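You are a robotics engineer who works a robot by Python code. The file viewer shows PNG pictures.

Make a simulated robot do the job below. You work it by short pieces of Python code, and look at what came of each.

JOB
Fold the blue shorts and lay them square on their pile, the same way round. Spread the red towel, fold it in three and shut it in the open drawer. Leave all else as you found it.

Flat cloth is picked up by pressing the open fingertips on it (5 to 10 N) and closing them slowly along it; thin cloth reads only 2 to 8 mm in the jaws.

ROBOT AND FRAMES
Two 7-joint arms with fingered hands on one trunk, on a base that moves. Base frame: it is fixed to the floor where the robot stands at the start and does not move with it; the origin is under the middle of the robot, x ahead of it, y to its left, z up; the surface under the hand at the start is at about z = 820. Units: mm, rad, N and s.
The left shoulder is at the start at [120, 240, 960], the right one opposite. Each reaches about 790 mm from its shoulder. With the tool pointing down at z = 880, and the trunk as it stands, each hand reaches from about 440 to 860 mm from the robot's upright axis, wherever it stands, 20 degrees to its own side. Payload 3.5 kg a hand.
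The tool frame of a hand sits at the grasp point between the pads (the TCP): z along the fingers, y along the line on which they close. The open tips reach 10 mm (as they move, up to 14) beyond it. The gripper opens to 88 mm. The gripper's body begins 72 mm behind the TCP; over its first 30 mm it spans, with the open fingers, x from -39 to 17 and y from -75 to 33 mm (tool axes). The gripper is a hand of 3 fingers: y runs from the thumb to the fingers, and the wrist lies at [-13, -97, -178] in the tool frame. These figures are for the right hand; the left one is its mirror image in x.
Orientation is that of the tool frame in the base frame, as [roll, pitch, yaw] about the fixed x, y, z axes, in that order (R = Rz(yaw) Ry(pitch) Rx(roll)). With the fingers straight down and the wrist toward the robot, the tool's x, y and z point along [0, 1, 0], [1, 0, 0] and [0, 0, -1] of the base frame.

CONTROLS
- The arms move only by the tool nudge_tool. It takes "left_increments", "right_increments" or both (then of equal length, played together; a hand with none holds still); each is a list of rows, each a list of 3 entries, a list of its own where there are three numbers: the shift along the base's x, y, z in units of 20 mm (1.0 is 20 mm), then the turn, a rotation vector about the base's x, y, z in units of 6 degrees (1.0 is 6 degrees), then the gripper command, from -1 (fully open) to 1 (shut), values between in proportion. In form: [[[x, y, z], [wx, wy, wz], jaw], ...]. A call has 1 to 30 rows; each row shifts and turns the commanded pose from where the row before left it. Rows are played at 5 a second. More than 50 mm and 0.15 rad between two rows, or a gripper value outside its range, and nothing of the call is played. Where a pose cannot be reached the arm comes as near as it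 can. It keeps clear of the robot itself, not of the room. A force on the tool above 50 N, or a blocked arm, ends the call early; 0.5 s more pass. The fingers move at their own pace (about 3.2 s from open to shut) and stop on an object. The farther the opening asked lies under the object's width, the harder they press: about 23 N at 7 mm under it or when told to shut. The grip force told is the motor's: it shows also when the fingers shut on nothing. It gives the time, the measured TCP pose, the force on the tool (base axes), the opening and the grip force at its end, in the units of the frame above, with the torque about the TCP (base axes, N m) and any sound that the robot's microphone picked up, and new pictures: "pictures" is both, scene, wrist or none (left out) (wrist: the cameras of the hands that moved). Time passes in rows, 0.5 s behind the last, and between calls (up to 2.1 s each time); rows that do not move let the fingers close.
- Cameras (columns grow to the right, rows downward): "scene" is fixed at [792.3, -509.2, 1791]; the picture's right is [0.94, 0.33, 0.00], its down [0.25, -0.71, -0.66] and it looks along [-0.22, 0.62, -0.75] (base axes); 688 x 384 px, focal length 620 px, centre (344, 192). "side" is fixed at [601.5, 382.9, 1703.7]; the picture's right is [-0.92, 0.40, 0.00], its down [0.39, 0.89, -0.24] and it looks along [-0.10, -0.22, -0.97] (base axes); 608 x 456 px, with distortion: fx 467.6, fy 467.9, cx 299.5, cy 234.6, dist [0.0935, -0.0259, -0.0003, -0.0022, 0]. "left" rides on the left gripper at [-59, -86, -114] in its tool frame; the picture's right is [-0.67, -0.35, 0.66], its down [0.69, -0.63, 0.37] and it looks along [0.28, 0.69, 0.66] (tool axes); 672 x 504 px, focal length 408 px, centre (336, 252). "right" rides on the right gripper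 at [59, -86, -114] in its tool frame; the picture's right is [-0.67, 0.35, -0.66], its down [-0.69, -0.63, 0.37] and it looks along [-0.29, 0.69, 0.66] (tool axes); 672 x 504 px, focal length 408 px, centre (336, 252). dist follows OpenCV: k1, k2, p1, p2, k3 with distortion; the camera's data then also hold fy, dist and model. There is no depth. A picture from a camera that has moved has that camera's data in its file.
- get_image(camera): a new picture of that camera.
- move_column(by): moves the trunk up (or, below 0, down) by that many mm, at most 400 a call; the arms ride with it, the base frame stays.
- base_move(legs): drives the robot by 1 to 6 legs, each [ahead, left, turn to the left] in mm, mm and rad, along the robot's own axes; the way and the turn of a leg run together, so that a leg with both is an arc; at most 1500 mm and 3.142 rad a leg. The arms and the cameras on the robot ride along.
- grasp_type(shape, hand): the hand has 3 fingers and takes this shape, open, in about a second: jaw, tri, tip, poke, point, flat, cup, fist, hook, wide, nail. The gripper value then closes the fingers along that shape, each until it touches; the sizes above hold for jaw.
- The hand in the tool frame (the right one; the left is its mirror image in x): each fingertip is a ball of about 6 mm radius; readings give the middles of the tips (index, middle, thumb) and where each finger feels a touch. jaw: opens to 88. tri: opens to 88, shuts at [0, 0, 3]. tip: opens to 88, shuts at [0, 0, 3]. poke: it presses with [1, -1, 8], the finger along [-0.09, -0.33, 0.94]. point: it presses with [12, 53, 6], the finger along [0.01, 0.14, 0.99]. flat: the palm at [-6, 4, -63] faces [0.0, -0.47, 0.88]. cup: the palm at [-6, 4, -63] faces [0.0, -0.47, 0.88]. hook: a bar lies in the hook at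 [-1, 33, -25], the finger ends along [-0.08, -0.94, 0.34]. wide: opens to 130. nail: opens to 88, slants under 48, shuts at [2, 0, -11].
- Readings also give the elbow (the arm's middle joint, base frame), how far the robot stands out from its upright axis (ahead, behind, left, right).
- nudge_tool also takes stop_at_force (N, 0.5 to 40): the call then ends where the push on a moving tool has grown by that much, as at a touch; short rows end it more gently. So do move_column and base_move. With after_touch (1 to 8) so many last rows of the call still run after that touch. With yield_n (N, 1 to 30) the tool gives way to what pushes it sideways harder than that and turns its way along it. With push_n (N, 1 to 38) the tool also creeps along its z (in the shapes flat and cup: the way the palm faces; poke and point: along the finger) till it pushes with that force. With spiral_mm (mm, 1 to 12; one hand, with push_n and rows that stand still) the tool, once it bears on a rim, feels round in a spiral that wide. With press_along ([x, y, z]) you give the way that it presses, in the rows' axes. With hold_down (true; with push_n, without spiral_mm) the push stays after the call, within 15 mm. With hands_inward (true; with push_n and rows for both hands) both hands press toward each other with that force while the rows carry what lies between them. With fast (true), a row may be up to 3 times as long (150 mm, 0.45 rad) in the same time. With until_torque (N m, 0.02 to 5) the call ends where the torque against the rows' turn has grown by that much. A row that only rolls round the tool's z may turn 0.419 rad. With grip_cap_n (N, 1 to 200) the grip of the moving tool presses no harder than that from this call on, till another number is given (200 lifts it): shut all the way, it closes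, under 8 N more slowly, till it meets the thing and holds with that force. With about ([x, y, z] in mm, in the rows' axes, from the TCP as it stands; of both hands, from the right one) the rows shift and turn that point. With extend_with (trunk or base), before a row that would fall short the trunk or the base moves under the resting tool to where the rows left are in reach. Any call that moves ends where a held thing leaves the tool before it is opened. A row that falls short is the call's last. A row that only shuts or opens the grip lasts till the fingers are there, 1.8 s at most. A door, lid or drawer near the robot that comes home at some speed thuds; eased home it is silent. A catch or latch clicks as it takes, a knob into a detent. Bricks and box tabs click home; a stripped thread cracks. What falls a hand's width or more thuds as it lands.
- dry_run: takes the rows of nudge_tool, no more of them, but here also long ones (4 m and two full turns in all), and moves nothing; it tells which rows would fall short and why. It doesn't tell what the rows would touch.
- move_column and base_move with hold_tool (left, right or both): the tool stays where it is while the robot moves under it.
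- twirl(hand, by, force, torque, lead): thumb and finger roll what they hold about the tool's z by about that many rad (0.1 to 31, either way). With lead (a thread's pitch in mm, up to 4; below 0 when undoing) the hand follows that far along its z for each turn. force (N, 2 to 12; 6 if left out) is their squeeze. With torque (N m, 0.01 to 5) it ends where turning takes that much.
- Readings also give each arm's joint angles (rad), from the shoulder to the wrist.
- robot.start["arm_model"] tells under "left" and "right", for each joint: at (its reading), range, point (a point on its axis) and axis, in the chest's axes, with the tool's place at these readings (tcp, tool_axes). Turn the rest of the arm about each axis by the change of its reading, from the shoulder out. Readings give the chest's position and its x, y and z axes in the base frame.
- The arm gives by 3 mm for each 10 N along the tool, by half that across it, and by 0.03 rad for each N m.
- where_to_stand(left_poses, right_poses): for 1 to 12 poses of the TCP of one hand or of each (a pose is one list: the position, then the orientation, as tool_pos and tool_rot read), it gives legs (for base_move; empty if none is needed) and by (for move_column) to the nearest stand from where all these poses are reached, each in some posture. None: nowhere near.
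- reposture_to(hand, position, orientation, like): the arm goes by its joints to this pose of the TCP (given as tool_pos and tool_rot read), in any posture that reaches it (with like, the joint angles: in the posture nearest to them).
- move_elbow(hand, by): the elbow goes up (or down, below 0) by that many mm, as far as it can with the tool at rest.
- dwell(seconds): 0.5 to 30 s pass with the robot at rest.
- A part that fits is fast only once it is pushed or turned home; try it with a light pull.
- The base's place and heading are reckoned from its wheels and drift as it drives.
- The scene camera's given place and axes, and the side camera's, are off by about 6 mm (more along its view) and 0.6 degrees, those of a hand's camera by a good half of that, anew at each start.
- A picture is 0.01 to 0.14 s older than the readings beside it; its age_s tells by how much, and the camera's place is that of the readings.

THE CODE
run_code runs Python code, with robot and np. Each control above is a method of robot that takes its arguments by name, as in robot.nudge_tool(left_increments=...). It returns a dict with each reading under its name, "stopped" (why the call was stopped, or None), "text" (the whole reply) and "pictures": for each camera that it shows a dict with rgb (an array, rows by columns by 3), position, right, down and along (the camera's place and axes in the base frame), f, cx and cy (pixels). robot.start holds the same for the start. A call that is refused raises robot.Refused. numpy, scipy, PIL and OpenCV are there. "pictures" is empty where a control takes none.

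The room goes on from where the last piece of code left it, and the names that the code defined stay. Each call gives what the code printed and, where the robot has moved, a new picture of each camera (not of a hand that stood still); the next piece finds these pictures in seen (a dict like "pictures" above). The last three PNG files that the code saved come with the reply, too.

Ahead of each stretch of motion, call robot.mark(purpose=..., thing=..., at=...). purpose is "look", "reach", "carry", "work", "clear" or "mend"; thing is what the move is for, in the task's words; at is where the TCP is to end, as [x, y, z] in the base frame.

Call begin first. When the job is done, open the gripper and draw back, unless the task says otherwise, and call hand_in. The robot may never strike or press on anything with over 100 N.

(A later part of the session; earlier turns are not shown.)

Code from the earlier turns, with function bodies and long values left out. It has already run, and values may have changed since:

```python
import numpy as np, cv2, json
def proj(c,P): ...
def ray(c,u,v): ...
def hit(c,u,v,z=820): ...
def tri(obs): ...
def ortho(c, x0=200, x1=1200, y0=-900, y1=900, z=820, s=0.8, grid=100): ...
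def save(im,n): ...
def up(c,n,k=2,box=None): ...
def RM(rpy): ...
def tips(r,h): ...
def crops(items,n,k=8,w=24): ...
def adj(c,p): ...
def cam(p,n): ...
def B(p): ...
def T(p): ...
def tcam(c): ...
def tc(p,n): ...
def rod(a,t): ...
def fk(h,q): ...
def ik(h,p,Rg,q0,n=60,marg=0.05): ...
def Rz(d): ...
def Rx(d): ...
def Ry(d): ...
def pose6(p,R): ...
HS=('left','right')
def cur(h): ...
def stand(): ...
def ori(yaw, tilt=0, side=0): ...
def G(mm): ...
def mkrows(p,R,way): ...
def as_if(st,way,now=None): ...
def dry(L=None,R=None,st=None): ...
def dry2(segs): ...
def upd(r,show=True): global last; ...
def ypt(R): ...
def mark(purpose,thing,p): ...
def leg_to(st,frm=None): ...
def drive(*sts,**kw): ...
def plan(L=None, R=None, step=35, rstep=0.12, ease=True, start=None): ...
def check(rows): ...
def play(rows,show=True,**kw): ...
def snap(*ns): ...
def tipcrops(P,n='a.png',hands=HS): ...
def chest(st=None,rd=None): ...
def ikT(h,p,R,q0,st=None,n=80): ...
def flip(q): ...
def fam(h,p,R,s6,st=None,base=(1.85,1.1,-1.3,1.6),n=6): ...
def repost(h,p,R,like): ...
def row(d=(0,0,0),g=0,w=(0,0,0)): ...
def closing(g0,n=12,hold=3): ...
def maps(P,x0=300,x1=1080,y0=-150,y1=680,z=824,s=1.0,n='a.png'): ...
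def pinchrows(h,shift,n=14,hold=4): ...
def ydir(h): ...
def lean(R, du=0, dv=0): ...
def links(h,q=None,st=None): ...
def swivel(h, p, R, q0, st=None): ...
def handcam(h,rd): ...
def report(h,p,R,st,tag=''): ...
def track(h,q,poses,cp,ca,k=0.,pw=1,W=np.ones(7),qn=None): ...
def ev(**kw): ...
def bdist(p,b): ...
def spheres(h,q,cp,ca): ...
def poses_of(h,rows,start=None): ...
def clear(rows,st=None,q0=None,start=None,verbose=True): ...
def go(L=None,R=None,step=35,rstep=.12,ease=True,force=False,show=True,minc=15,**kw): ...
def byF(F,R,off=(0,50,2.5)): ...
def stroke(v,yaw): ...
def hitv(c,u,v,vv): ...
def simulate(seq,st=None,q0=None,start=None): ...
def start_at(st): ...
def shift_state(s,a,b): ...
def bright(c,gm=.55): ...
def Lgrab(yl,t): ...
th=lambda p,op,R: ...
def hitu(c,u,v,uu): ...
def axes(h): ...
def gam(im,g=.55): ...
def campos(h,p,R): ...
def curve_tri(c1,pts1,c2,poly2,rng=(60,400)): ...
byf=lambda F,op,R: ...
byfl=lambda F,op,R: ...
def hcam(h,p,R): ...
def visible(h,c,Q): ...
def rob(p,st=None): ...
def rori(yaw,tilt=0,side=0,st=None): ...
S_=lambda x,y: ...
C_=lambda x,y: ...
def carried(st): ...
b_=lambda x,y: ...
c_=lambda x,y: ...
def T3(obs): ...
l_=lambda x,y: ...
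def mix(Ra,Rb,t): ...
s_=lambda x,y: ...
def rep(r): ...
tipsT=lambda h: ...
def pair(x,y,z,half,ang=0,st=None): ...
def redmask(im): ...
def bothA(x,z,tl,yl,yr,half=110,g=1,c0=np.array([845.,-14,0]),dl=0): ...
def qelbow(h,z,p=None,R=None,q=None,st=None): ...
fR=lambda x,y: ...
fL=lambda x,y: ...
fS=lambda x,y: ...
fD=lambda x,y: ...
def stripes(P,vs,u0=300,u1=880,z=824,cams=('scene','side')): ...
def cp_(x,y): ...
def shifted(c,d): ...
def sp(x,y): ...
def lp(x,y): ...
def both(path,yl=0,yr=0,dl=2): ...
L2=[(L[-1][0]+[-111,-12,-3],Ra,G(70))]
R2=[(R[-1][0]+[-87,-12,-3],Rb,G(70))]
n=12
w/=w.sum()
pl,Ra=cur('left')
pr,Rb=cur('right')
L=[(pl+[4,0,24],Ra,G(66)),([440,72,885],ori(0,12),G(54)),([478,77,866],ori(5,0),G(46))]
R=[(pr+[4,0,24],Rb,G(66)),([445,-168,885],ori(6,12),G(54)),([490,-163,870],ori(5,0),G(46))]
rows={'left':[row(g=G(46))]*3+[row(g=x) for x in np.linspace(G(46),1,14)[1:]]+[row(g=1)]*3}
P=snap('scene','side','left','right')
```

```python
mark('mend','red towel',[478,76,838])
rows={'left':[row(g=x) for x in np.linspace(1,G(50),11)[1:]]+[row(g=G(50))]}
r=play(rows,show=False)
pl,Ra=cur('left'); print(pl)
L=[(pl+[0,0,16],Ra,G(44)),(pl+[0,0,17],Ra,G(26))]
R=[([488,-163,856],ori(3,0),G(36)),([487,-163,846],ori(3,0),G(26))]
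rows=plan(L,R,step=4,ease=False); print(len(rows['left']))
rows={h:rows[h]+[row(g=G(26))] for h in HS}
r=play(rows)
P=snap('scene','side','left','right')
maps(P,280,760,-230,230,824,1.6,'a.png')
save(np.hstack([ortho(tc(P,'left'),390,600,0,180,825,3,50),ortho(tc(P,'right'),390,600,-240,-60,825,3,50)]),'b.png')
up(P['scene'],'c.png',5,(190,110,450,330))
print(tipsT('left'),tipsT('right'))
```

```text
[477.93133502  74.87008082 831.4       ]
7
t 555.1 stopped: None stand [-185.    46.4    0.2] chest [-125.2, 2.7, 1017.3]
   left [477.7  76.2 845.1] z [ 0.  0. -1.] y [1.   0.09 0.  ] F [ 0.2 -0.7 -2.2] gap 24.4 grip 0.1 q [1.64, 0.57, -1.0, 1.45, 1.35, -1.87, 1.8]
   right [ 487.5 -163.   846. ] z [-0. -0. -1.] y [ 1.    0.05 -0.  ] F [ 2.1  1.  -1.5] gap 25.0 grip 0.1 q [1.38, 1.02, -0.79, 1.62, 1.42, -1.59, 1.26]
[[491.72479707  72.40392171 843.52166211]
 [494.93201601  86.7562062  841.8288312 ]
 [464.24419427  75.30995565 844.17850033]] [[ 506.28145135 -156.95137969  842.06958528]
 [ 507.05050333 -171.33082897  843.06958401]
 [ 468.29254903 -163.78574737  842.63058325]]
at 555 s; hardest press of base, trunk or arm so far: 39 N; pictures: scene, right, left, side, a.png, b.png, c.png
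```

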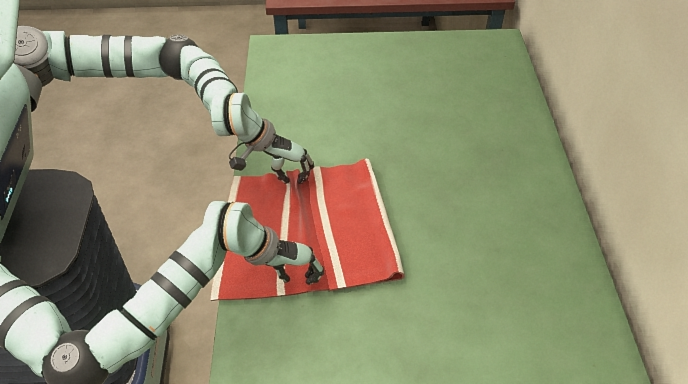

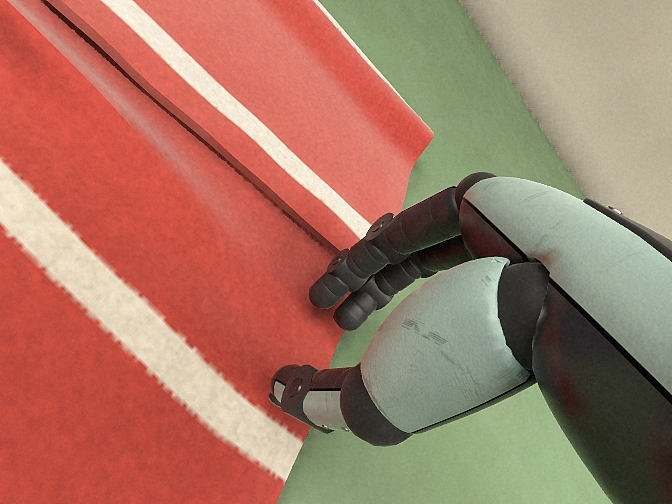

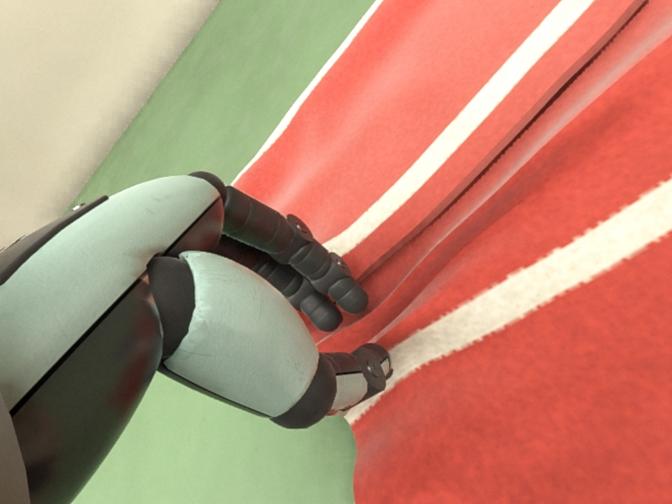

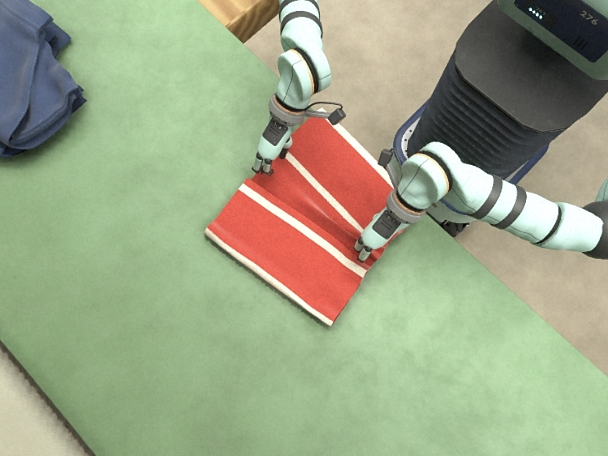

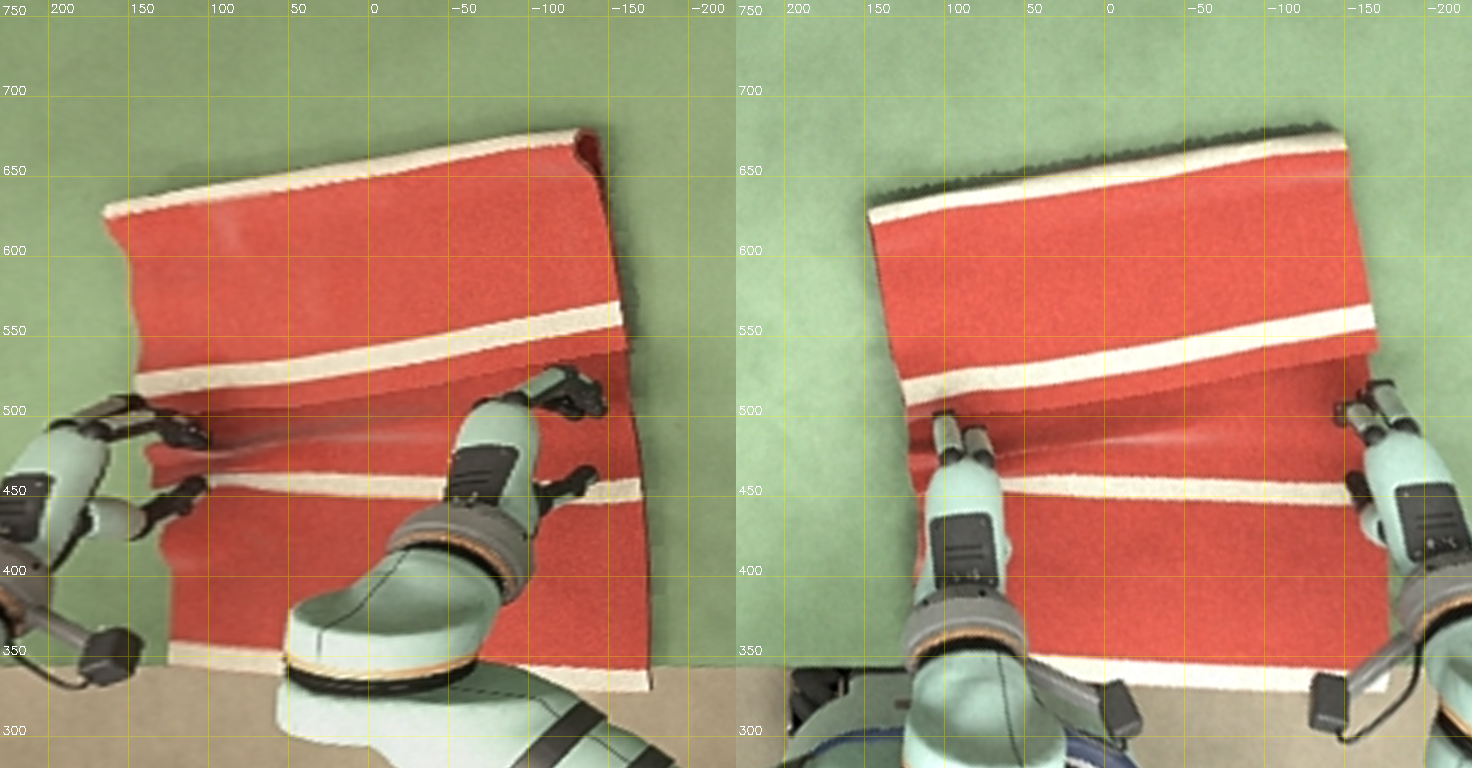

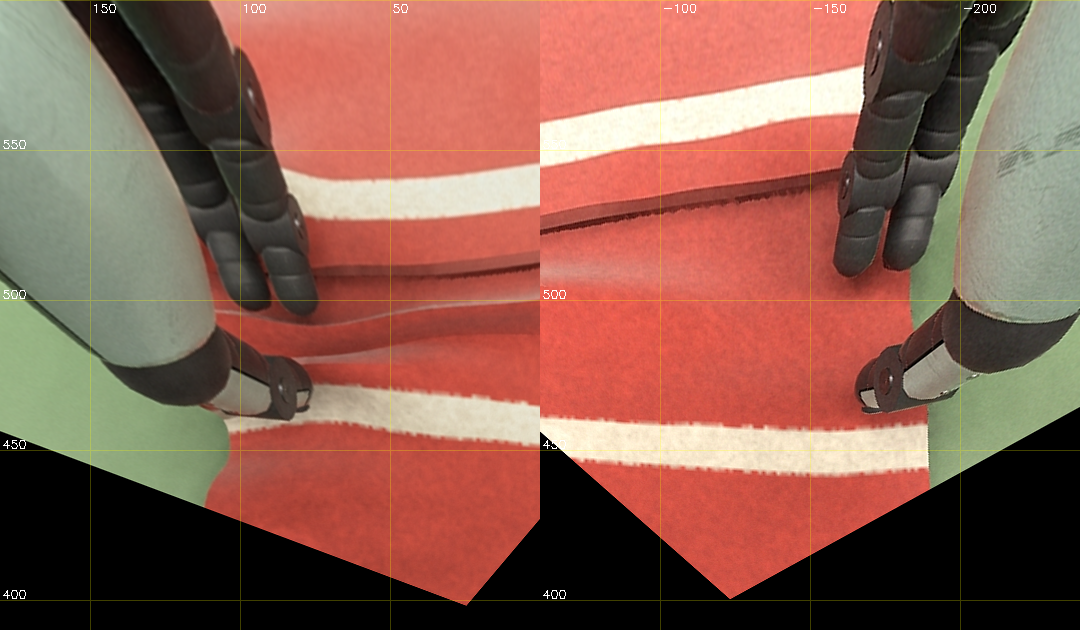

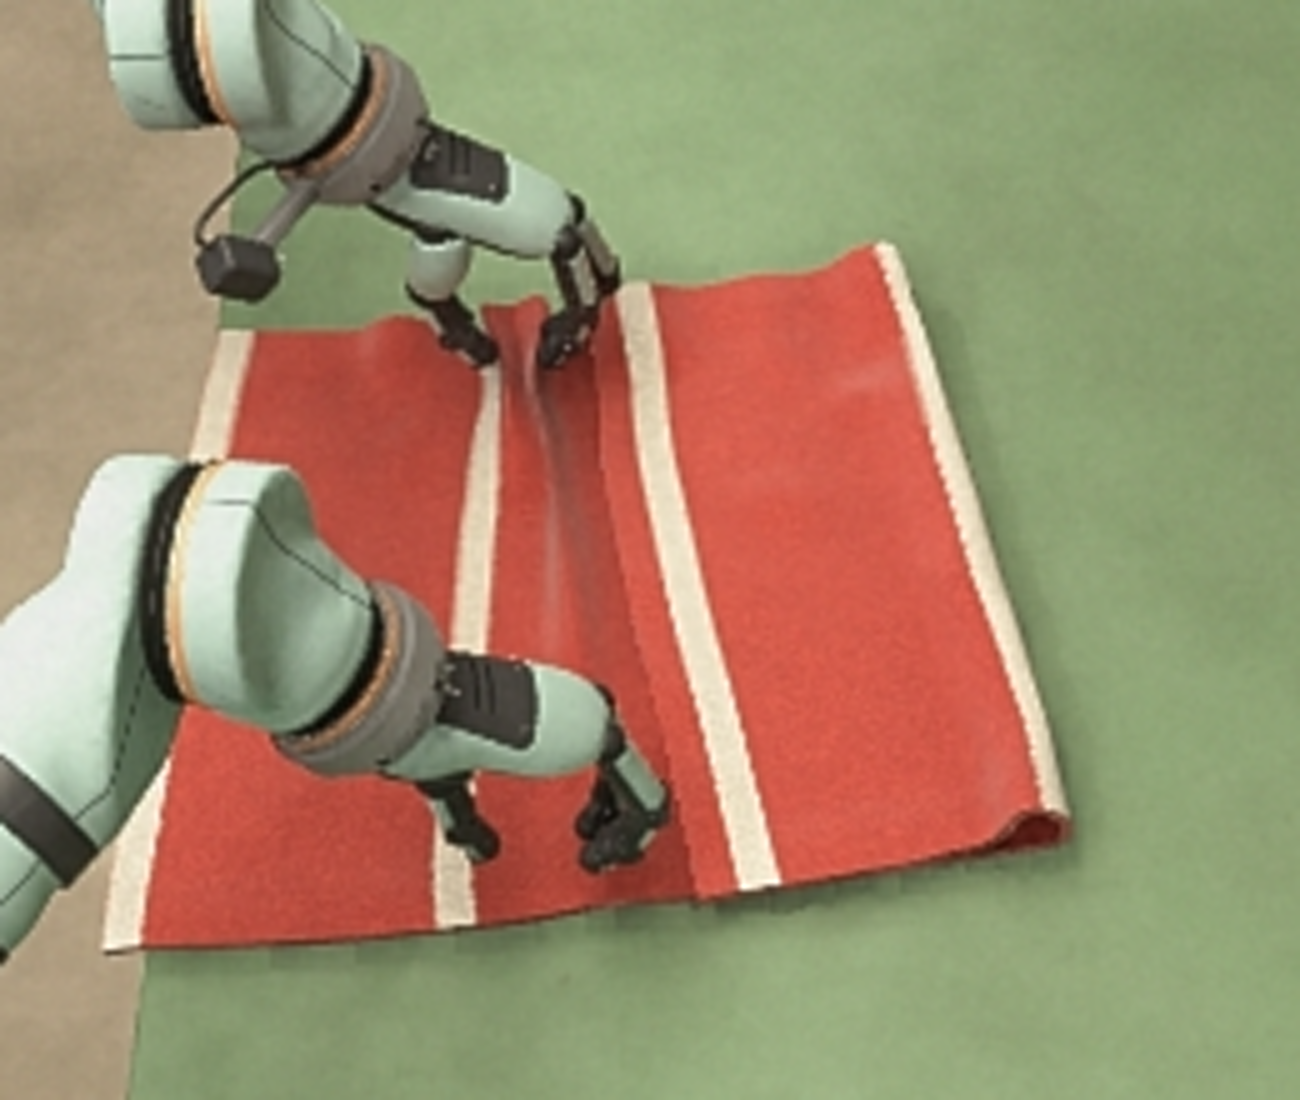

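```python
pl,_=cur('left'); pr,_=cur('right')
Ra,Rb=ori(-12,32),ori(12,32)
L0=[(pl+[-4,0,24],ori(3,4),G(34)),([452,78,880],ori(-6,20),G(56))]
R0_=[(pr+[-4,0,24],ori(4,4),G(34)),([440,-162,880],ori(8,20),G(56))]
q,s=simulate([('up',L0,R0_)])
st=(-232,40,0); d=np.array([-47,-6,0]); s2={h:(s[h][0]+d,s[h][1]) for h in HS}
L1=[(th([382,84,833],60,Ra),Ra,G(60))]; R1=[(th([361,-168,834],60,Rb),Rb,G(60))]
Rg,Rh=ori(-15,36),ori(15,36)
q2,s3=simulate([('set',L1,R1),('drag',[(th([353,82,828],60,Ra),Ra,G(60))],[(th([349,-168,830],60,Rb),Rb,G(60))]),
  ('under',[(th([305,82,835],60,Rg),Rg,G(60)),(th([310,82,803],60,Rg),Rg,G(60)),(th([336,82,806],60,Rg),Rg,G(60))],[(th([300,-172,835],60,Rh),Rh,G(60)),(th([305,-172,803],60,Rh),Rh,G(60)),(th([331,-172,806],60,Rh),Rh,G(60))]),
  ('shut',[([344,80,834],Rg,1)],[([339,-170,834],Rh,1)]),
  ('lift',[([400,80,950],ori(-12,38),1),([520,80,1120],ori(-10,42),1),([540,80,1280],ori(-10,48),1),([470,80,1250],ori(-10,45),1),([335,80,1000],ori(-12,25),1),([420,80,930],ori(-10,10),1),([490,80,845],ori(-8,0),1)],
   [([400,-170,950],ori(12,38),1),([520,-170,1120],ori(10,42),1),([540,-170,1280],ori(10,48),1),([470,-170,1250],ori(10,45),1),([335,-170,1000],ori(12,25),1),([420,-170,930],ori(10,10),1),([490,-170,845],ori(8,0),1)]),
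  ('roll',[([640,80,858],ori(-10,38),1)],[([640,-170,858],ori(10,38),1)])],st,q,s2)
```

```text
up
  clr left (112, 'cam', 'table', 5) elbow end [226. 379. 963.] q [1.55, 0.73, -1.01, 1.85, 1.02, -1.75, 1.79] margin 0.66 err 0
  clr right (106, 'elbow', 'drawer', 5) elbow end [ 126. -424.  960.] q [1.15, 1.22, -0.66, 2.07, 1.06, -1.37, 1.39] margin 0.44 err 0
set
  clr left (75, 'cuff', 'table', 3) elbow end [160. 402. 933.] q [1.41, 0.8, -1.07, 1.94, 0.6, -1.47, 1.75] margin 0.57 err 0
  clr right (67, 'elbow', 'drawer', 3) elbow end [  50. -441.  922.] q [0.94, 1.19, -0.62, 2.14, 0.63, -1.12, 1.4] margin 0.37 err 0
drag
  clr left (76, 'cuff', 'table', 0) elbow end [155. 405. 922.] q [1.36, 0.8, -1.06, 2.05, 0.6, -1.58, 1.81] margin 0.47 err 0
  clr right (64, 'elbow', 'drawer', 2) elbow end [  42. -444.  920.] q [0.9, 1.2, -0.61, 2.18, 0.61, -1.13, 1.43] margin 0.33 err 0
under
  clr left (78, 'cuff', 'table', 5) elbow end [142. 418. 905.] q [1.29, 0.82, -1.11, 2.11, 0.42, -1.52, 1.84] margin 0.26 err 0
  clr right (53, 'elbow', 'drawer', 5) elbow end [  13. -455.  906.] q [0.74, 1.22, -0.57, 2.23, 0.39, -0.98, 1.45] margin 0.14 err 0
shut
  clr left (82, 'cuff', 'table', 0) elbow end [136. 424. 902.] q [1.26, 0.84, -1.09, 2.19, 0.44, -1.58, 1.85] margin 0.32 err 0
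  clr right (55, 'elbow', 'drawer', 0) elbow end [  -1. -464.  913.] q [0.68, 1.26, -0.53, 2.3, 0.39, -1.0, 1.48] margin 0.21 err 0
lift
  clr left (100, 'cuff', 'table', 0) elbow end [197. 309. 982.] q [1.67, 0.55, -0.98, 1.14, 1.32, -1.51, 1.23] margin 0.33 err 0
  clr right (68, 'elbow', 'drawer', 0) elbow end [ 156. -347.  976.] q [1.49, 0.93, -0.86, 1.33, 1.44, -1.42, 0.96] margin 0.22 err 0
roll
  clr left (49, 'cam', 'table', 7) elbow end [194. 231. 969.] q [1.71, 0.29, -1.06, 0.44, 0.39, -0.41, 1.16] margin 0.40 err 0
  clr right (49, 'cam', 'table', 7) elbow end [ 179. -279.  944.] q [1.49, 0.66, -0.81, 0.75, 0.78, -0.37, 0.57] margin 0.72 err 0
at 555 s; hardest press of base, trunk or arm so far: 39 N; pictures: none, as the robot has not moved
```

```python
mark('reach','red towel',[390,-42,853])
r=go(L0,R0_,step=20,rstep=.1,show=False)
drive(st)
P=snap('scene','side','left','right')
save(np.hstack([ortho(tc(P,'left'),300,520,-20,160,824,3,50),ortho(tc(P,'right'),300,520,-240,-60,824,3,50)]),'b.png')
print(tipsT('left'),tipsT('right'))
```

```text
t 558.6 stopped: None stand [-231.4   39.8    0. ] chest [-166.2, -20.1, 1017.3]
   left [405.7  68.6 879.6] z [ 0.33 -0.04 -0.94] y [ 0.94 -0.11  0.34] F [-0.8 -1.6 -1.3] gap 55.7 grip 0.2 q [1.54, 0.72, -1.0, 1.86, 1.02, -1.75, 1.79]
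   right [ 392.3 -171.1  879.8] z [ 0.34  0.04 -0.94] y [0.93 0.12 0.34] F [-0.1  1.1  1. ] gap 56.0 grip 0.1 q [1.15, 1.22, -0.66, 2.08, 1.06, -1.38, 1.4]
[[438.92728813  59.65734688 886.80717971]
 [438.93826701  73.04458536 888.58248964]
 [374.96638933  71.68212937 865.16790912]] [[ 424.27148229 -162.14237935  887.52092757]
 [ 424.65920711 -175.70220507  888.78615318]
 [ 361.68484145 -175.15778023  865.93570743]]
at 559 s; hardest press of base, trunk or arm so far: 39 N; pictures: scene, right, left, side, b.png
```

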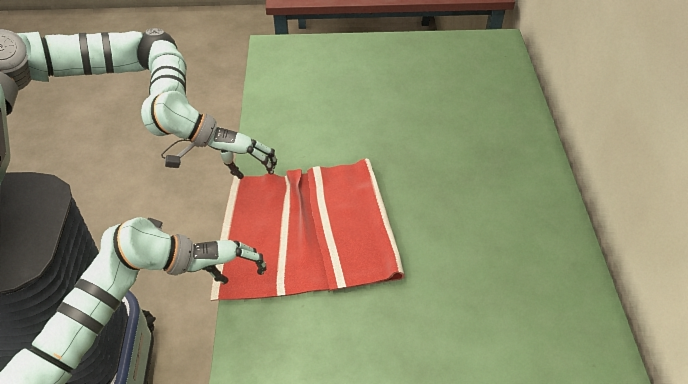

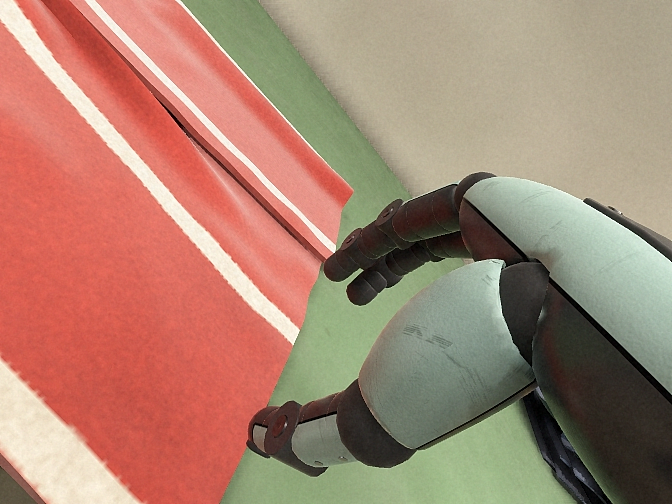

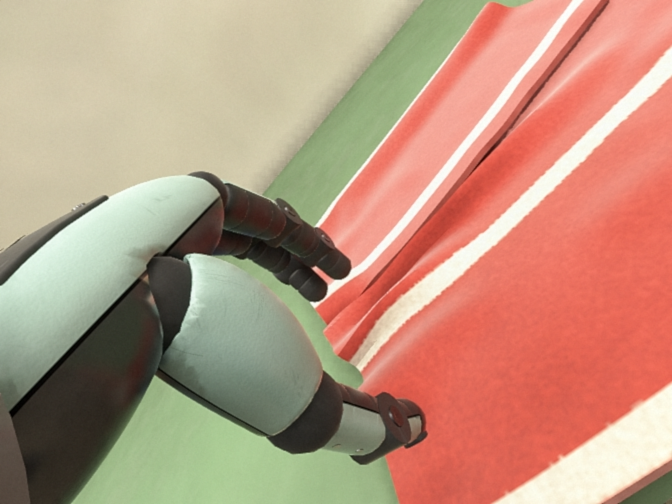

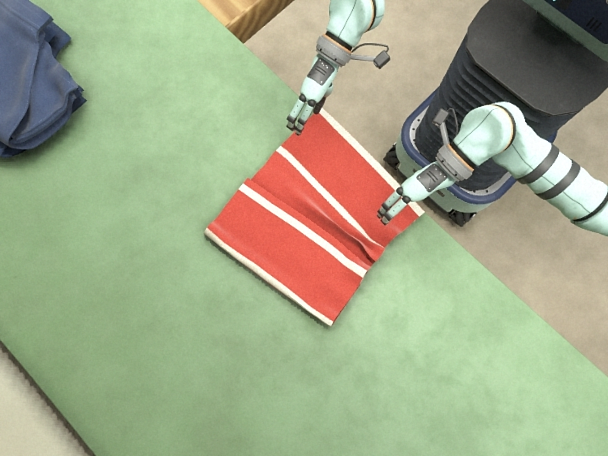

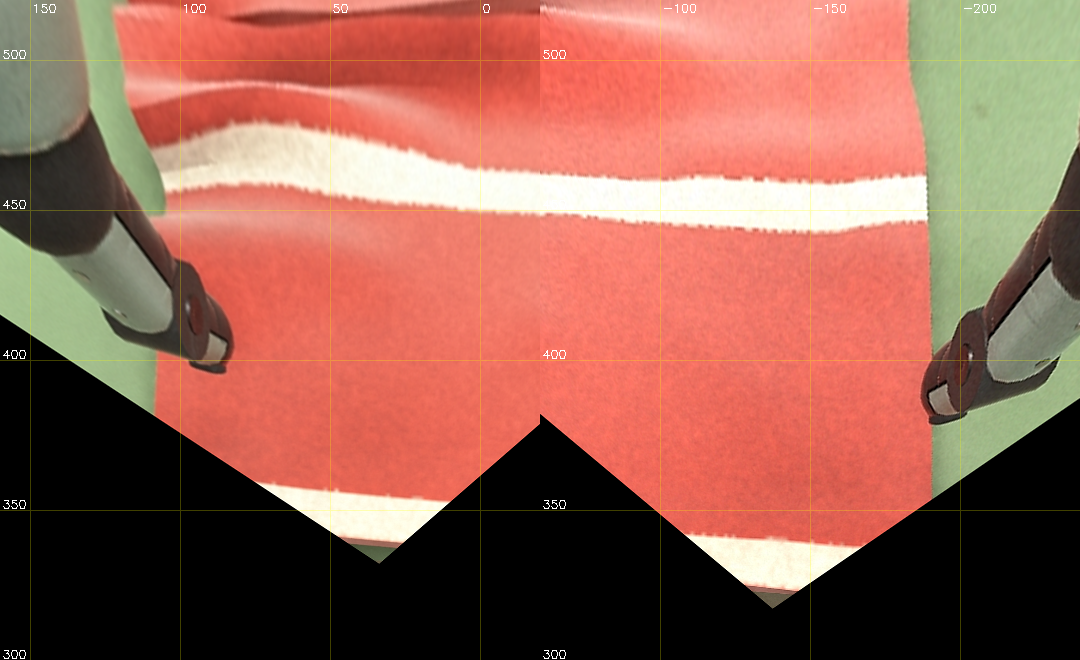

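```python
Ra,Rb=ori(-12,30),ori(12,30)
mark('work','red towel',[385,-44,850])
r=go([(th([379,82,832],60,Ra),Ra,G(60))],[(th([358,-166,834],60,Rb),Rb,G(60))],step=14,rstep=.08,show=False)
w=np.array([.15,.25,.25,.2,.15])
rows={'left':[row(g=G(60))]*3+[row(np.array([-24,-4,0])*k,G(60)) for k in w],'right':[row(g=G(60))]*3+[row(np.array([-6,-4,0])*k,G(60)) for k in w]}
r=play(rows,push_n=4,press_along=[0,0,-1])
print(tipsT('left')[2],tipsT('right')[2])
Rg,Rh=ori(-14,33),ori(14,33)
mark('reach','red towel',[340,-45,835])
L=[(th([352,78,842],60,Ra),Ra,G(60)),(th([312,80,838],60,Rg),Rg,G(60)),(th([298,80,812],60,Rg),Rg,G(60))]
R=[(th([348,-170,843],60,Rb),Rb,G(60)),(th([307,-170,838],60,Rh),Rh,G(60)),(th([293,-170,812],60,Rh),Rh,G(60))]
r=go(L,R,step=14,rstep=.08)
P=snap('scene','side','left','right')
save(np.hstack([ortho(tc(P,'left'),280,460,-20,160,822,3,50),ortho(tc(P,'right'),280,460,-240,-60,822,3,50)]),'b.png')
maps(P,280,760,-230,230,824,1.6,'a.png')
print(tipsT('left'),tipsT('right'))
```

```text
t 562.2 stopped: None stand [-231.3   39.8    0. ] chest [-167.6, -20.3, 1017.6]
   left [383.4  71.9 847.6] z [ 0.49 -0.1  -0.87] y [ 0.85 -0.19  0.5 ] F [ 1.7 -0.4  5.7] gap 60.1 grip 0.0 q [1.37, 0.78, -1.04, 2.02, 0.65, -1.59, 1.78]
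   right [ 380.1 -163.2  850.6] z [ 0.49  0.1  -0.87] y [0.85 0.18 0.5 ] F [3.4 0.8 6. ] gap 61.0 grip 0.0 q [0.93, 1.2, -0.61, 2.17, 0.68, -1.15, 1.4]
[356.23218699  78.60705742 827.50712526] [ 352.64090053 -169.25584996  830.70530665]
t 564.6 stopped: None stand [-231.3   39.7    0. ] chest [-167.0, -20.5, 1017.6]
   left [326.1  73.  831. ] z [ 0.53 -0.13 -0.84] y [ 0.81 -0.2   0.54] F [-0.2 -1.2 -1.9] gap 58.9 grip 0.0 q [1.25, 0.78, -1.07, 2.23, 0.53, -1.73, 1.88]
   right [ 320.7 -163.3  832.1] z [ 0.53  0.14 -0.84] y [0.81 0.2  0.55] F [-0.2 -1.2 -1.1] gap 58.6 grip 0.1 q [0.68, 1.26, -0.53, 2.37, 0.46, -1.12, 1.5]
[[356.2662612   60.19352873 846.94816205]
 [357.82780656  74.01522847 847.87130472]
 [297.00700531  80.24855886 808.90573366]] [[ 351.61550362 -151.09841436  848.45099287]
 [ 353.90529577 -164.85638689  848.95601124]
 [ 291.70054317 -170.64072785  809.87852216]]
at 565 s; hardest press of base, trunk or arm so far: 39 N; pictures: scene, right, left, side, b.png, a.png
```

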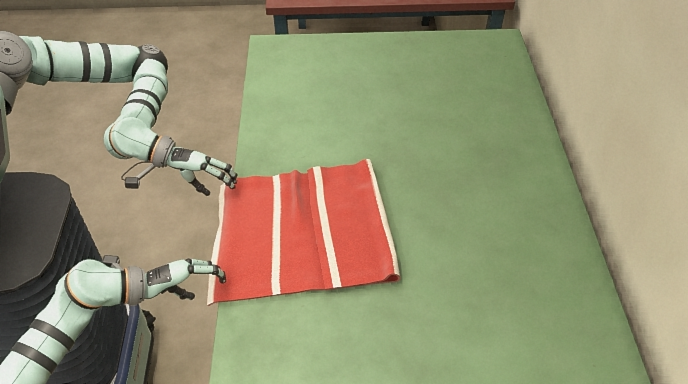

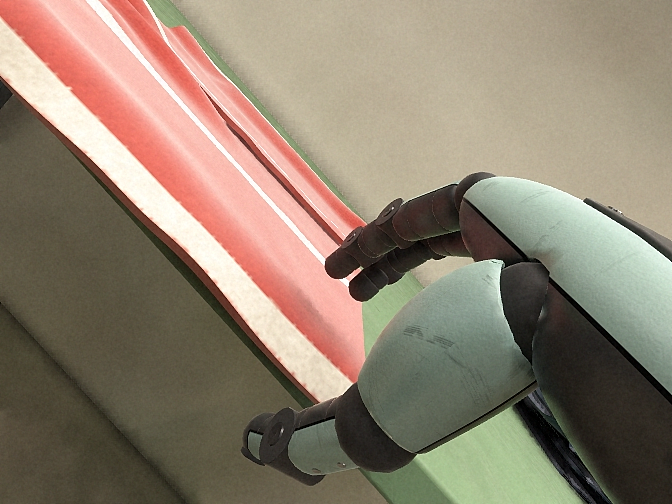

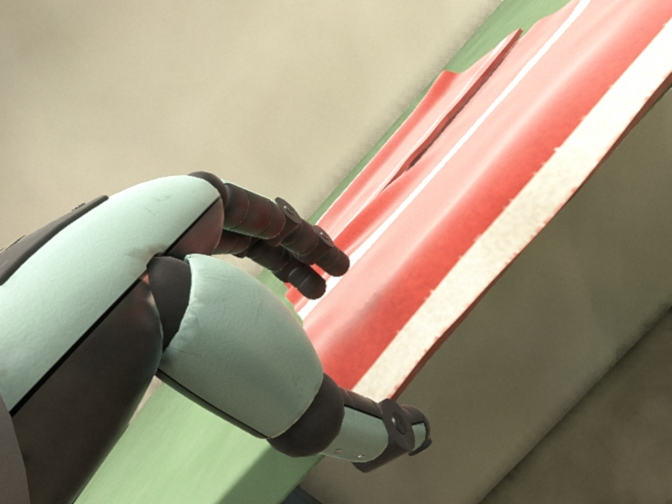

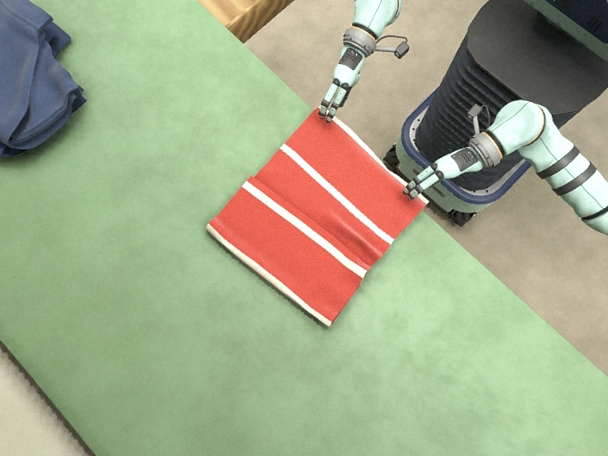

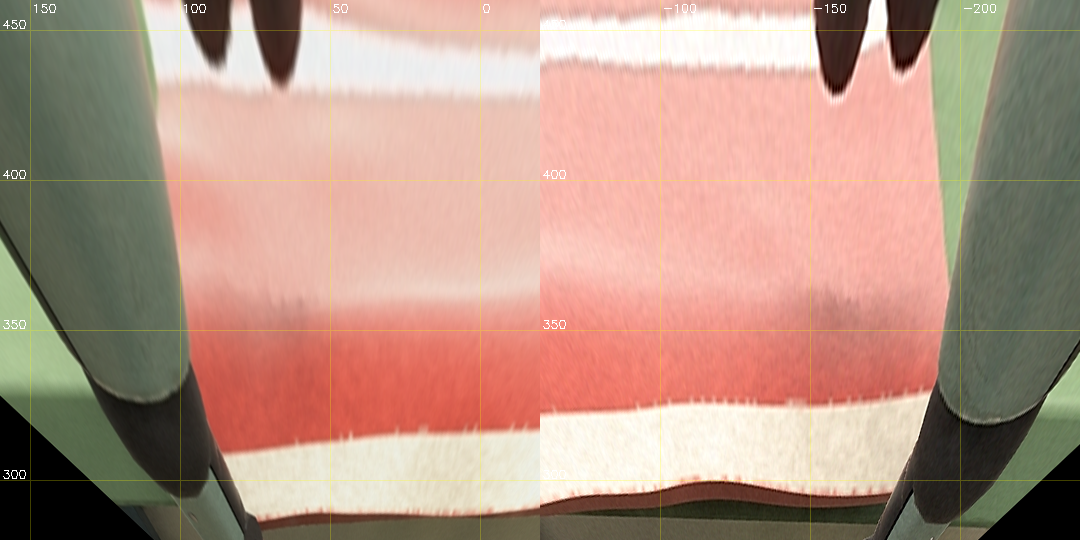

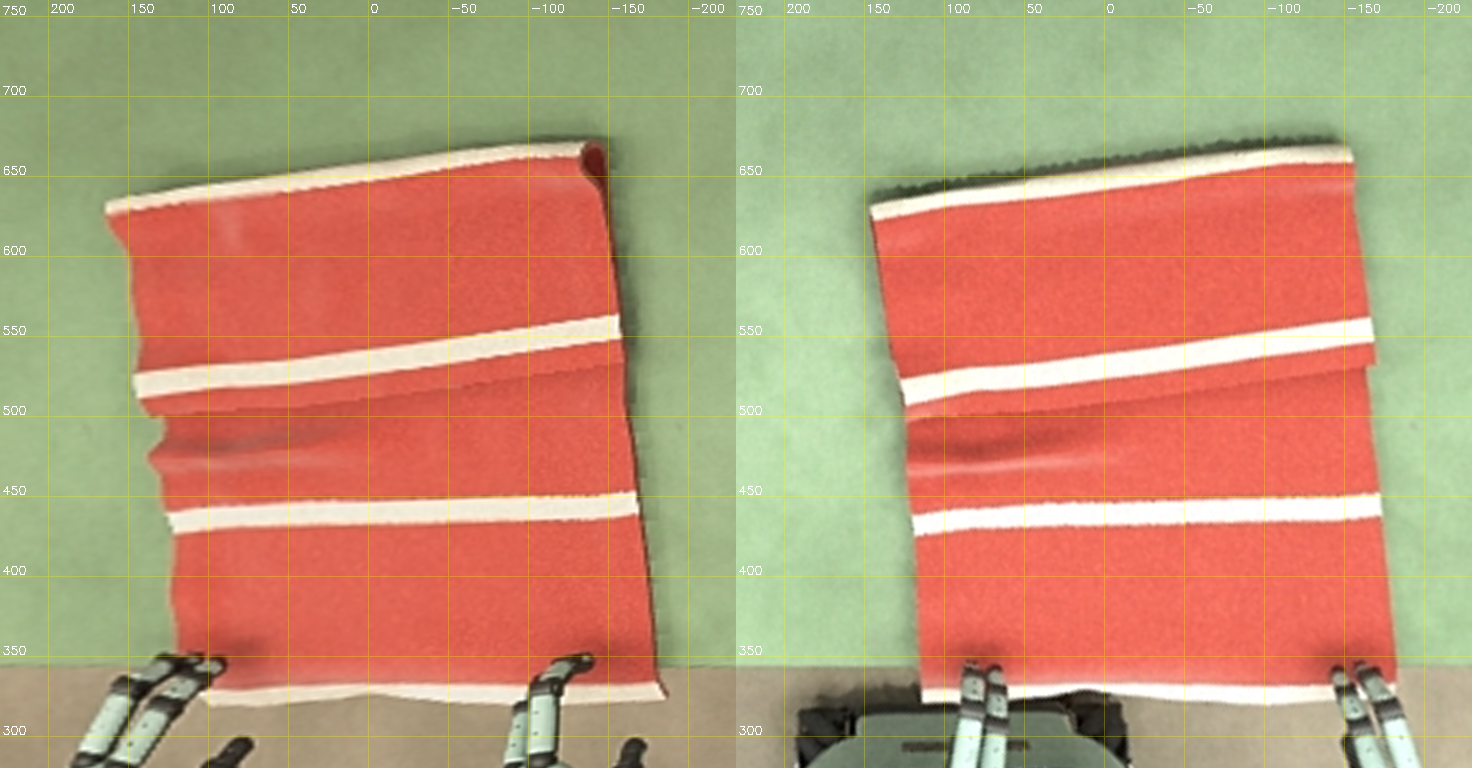

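```python
def edge_rows(h,R,path):
    # path: list of (thumb position, opening)
    pp=cur(h)[0]; rows=[]
    for p,o in path:
        q=th(np.array(p,float),max(o,3),R); rows.append(row(q-pp,G(o))); pp=q
    return rows
def epath(ue,v):
    return [([ue-44,v,802],60),([ue-36,v,797],60),([ue-24,v,797],60),([ue-14,v,798],60),([ue-10,v,803],57),([ue-9,v,810],52),([ue-9,v,817],46),([ue-9,v,822],40),([ue-8,v,826],34),([ue-8,v,828],28),([ue-8,v,829],22),([ue-8,v,830],16),([ue-8,v,830],10),([ue-8,v,830],4),([ue-8,v,830],0),([ue-8,v,830],0),([ue-8,v,830],0)]
rows={'left':edge_rows('left',Rg,epath(345,80)),'right':edge_rows('right',Rh,epath(340,-174))}
print(check(rows)); clear(rows)
r=play(rows)
P=snap('scene','side','left','right')
up(P['left'],'b.png',3,(230,200,600,504)); up(P['right'],'c.png',3,(70,200,440,504)); up(P['scene'],'a.png',5,(170,120,420,330))
print(tipsT('left'),tipsT('right'))
```

```text
(True, 'every row is in reach')
  clr left (78, 'cuff', 'table', 3) elbow end [138. 416. 896.] q [1.25, 0.8, -1.04, 2.19, 0.54, -1.66, 1.82] margin 0.31 err 0
  clr right (50, 'elbow', 'drawer', 3) elbow end [   1. -464.  917.] q [0.7, 1.27, -0.52, 2.31, 0.49, -1.05, 1.46] margin 0.17 err 0
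t 568.9 stopped: None stand [-231.3   39.7    0. ] chest [-166.8, -20.4, 1017.1]
   left [341.   78.6 837.1] z [ 0.53 -0.13 -0.84] y [ 0.81 -0.2   0.54] F [ 0.7 -1.  -0.4] gap 1.1 grip 23.7 q [1.29, 0.82, -1.08, 2.2, 0.55, -1.67, 1.86]
   right [ 337.1 -173.   836.6] z [ 0.53  0.14 -0.84] y [0.81 0.2  0.55] F [ 1.2 -0.4  0.8] gap 1.2 grip 22.6 q [0.71, 1.29, -0.53, 2.31, 0.48, -1.05, 1.48]
[[344.11669576  72.84863005 836.51320668]
 [348.26959247  85.31756129 837.09561787]
 [335.29493647  79.24198877 830.20753247]] [[ 340.8330343  -167.26733923  836.10182842]
 [ 343.80314764 -180.75708263  837.32463242]
 [ 331.93262218 -173.16941257  831.72482095]]
at 569 s; hardest press of base, trunk or arm so far: 39 N; pictures: scene, right, left, side, b.png, c.png, a.png
```

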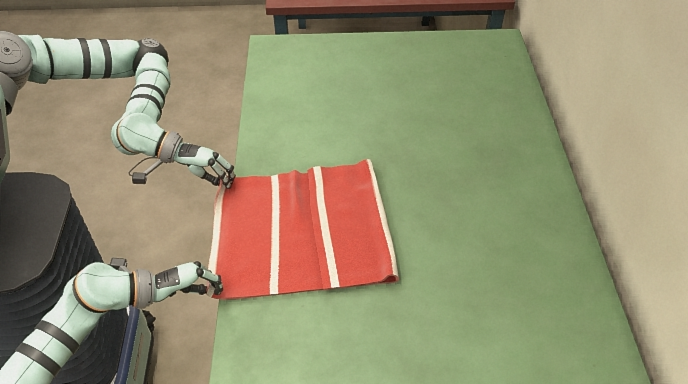

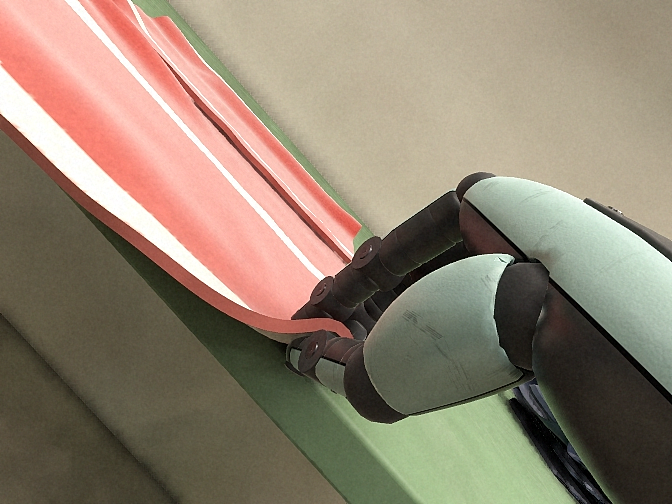

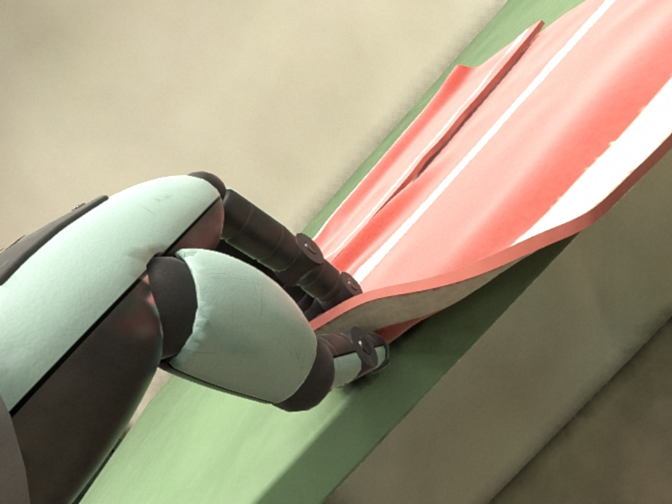

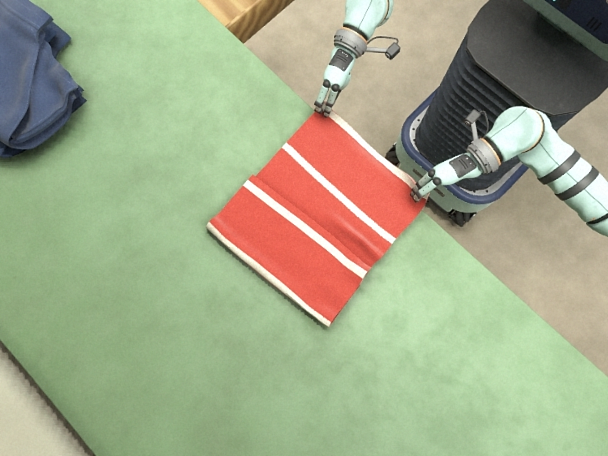

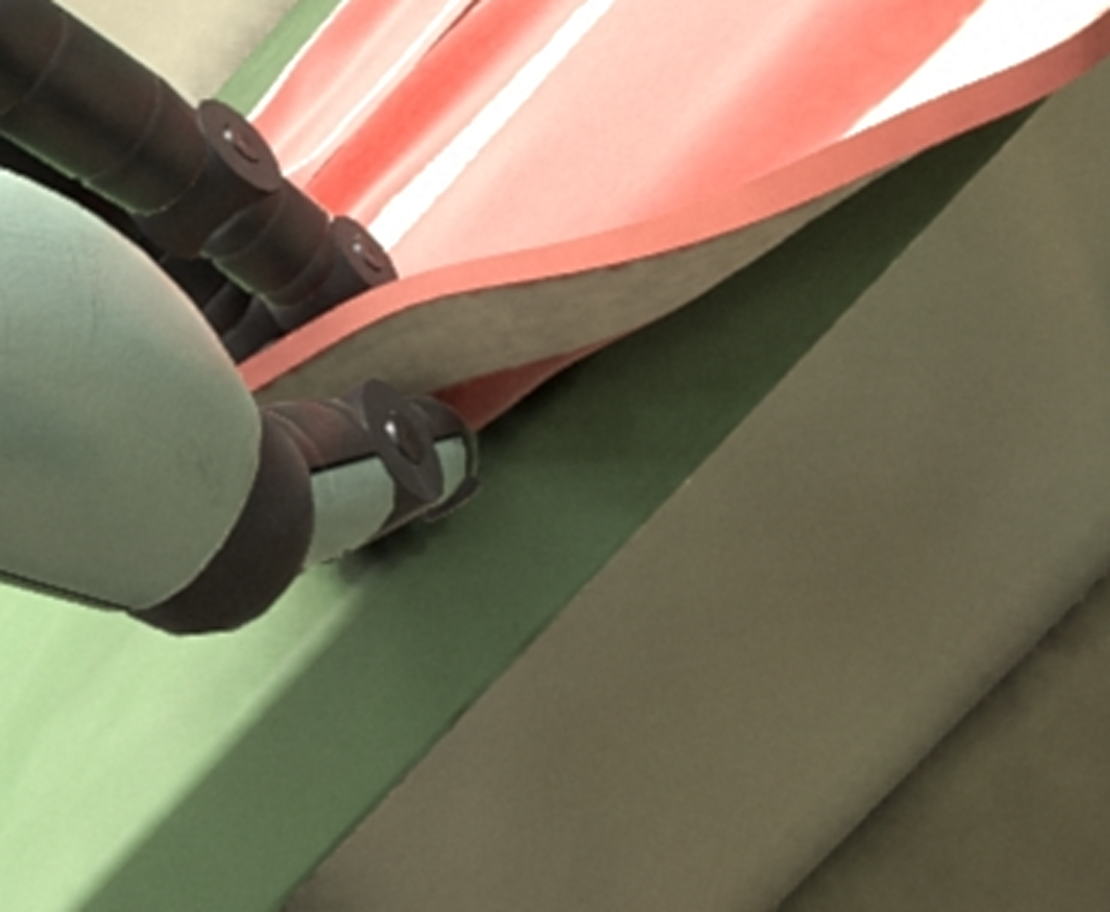

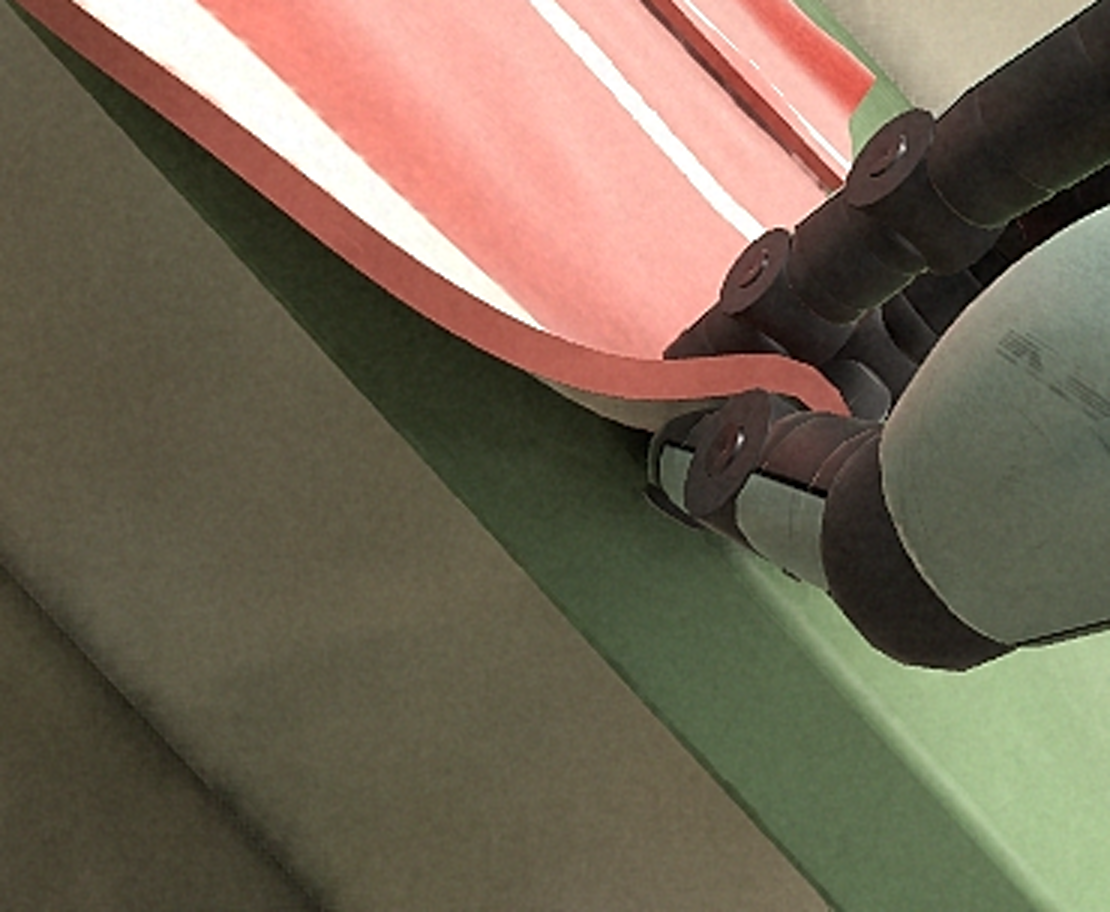

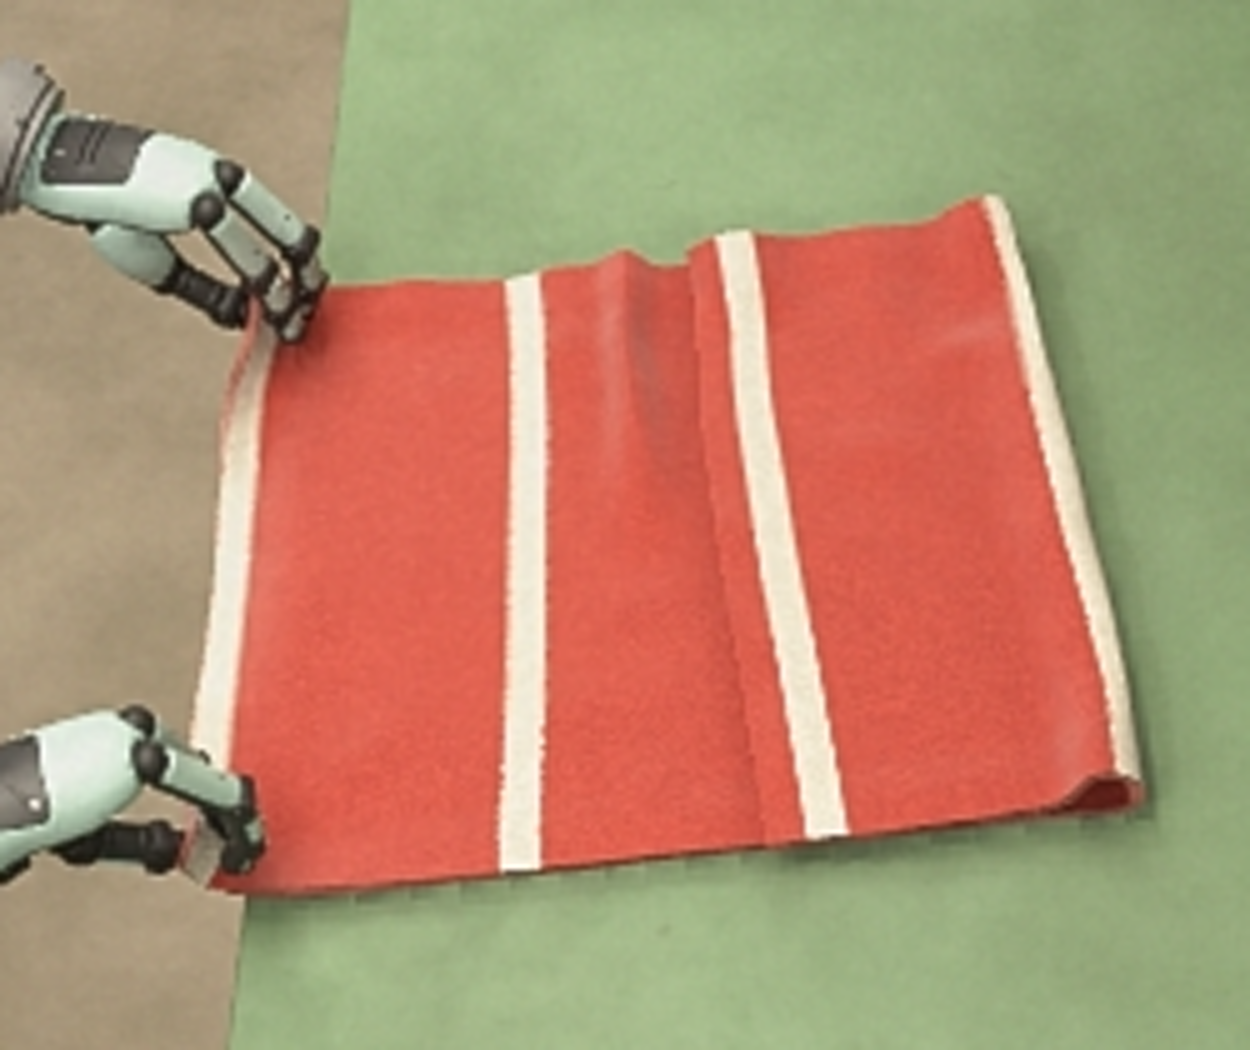

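```python
vL,vR=78,-172
def both(path,yl=-12,yr=12,dl=4):
    L=[];R=[]
    for (u,z,t) in path:
        L.append(([u+dl,vL,z],ori(yl,t),1)); R.append(([u,vR,z],ori(yr,t),1))
    return L,R
lift=[(395,935,35),(485,1100,42),(530,1250,50),(534,1330,54)]
lay=[(478,1282,50),(400,1207,44),(342,1152,38)]
back=[(420,1072,36),(540,952,36),(630,868,38)]
q,s=simulate([('lift',*both(lift)),('lay',*both(lay)),('back',*both(back))])
print(check(plan(*both(lift),step=30)))
```

```text
lift
  clr left (104, 'cuff', 'table', 0) elbow end [ 163.  262. 1175.] q [2.31, 0.56, -0.81, 0.71, 0.96, -0.98, 0.82] margin 0.33 err 0
  clr right (75, 'elbow', 'drawer', 0) elbow end [ 158. -291. 1144.] q [2.12, 0.89, -0.59, 0.91, 1.2, -1.03, 0.51] margin 0.22 err 0
lay
  clr left (271, 'elbow', 'table', 8) elbow end [ 169.  386. 1103.] q [1.97, 0.91, -0.78, 1.99, 1.38, -1.93, 1.76] margin 0.53 err 0
  clr right (225, 'elbow', 'drawer', 7) elbow end [  56. -443. 1082.] q [1.63, 1.47, -0.5, 2.1, 1.5, -1.47, 1.33] margin 0.42 err 0
back
  clr left (59, 'cam', 'table', 13) elbow end [197. 254. 969.] q [1.7, 0.37, -1.08, 0.58, 0.45, -0.46, 1.15] margin 0.54 err 0
  clr right (59, 'cam', 'table', 13) elbow end [ 173. -298.  948.] q [1.48, 0.73, -0.85, 0.85, 0.85, -0.39, 0.56] margin 0.43 err 0
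(True, 'every row is in reach')
at 569 s; hardest press of base, trunk or arm so far: 39 N; pictures: scene, side
```

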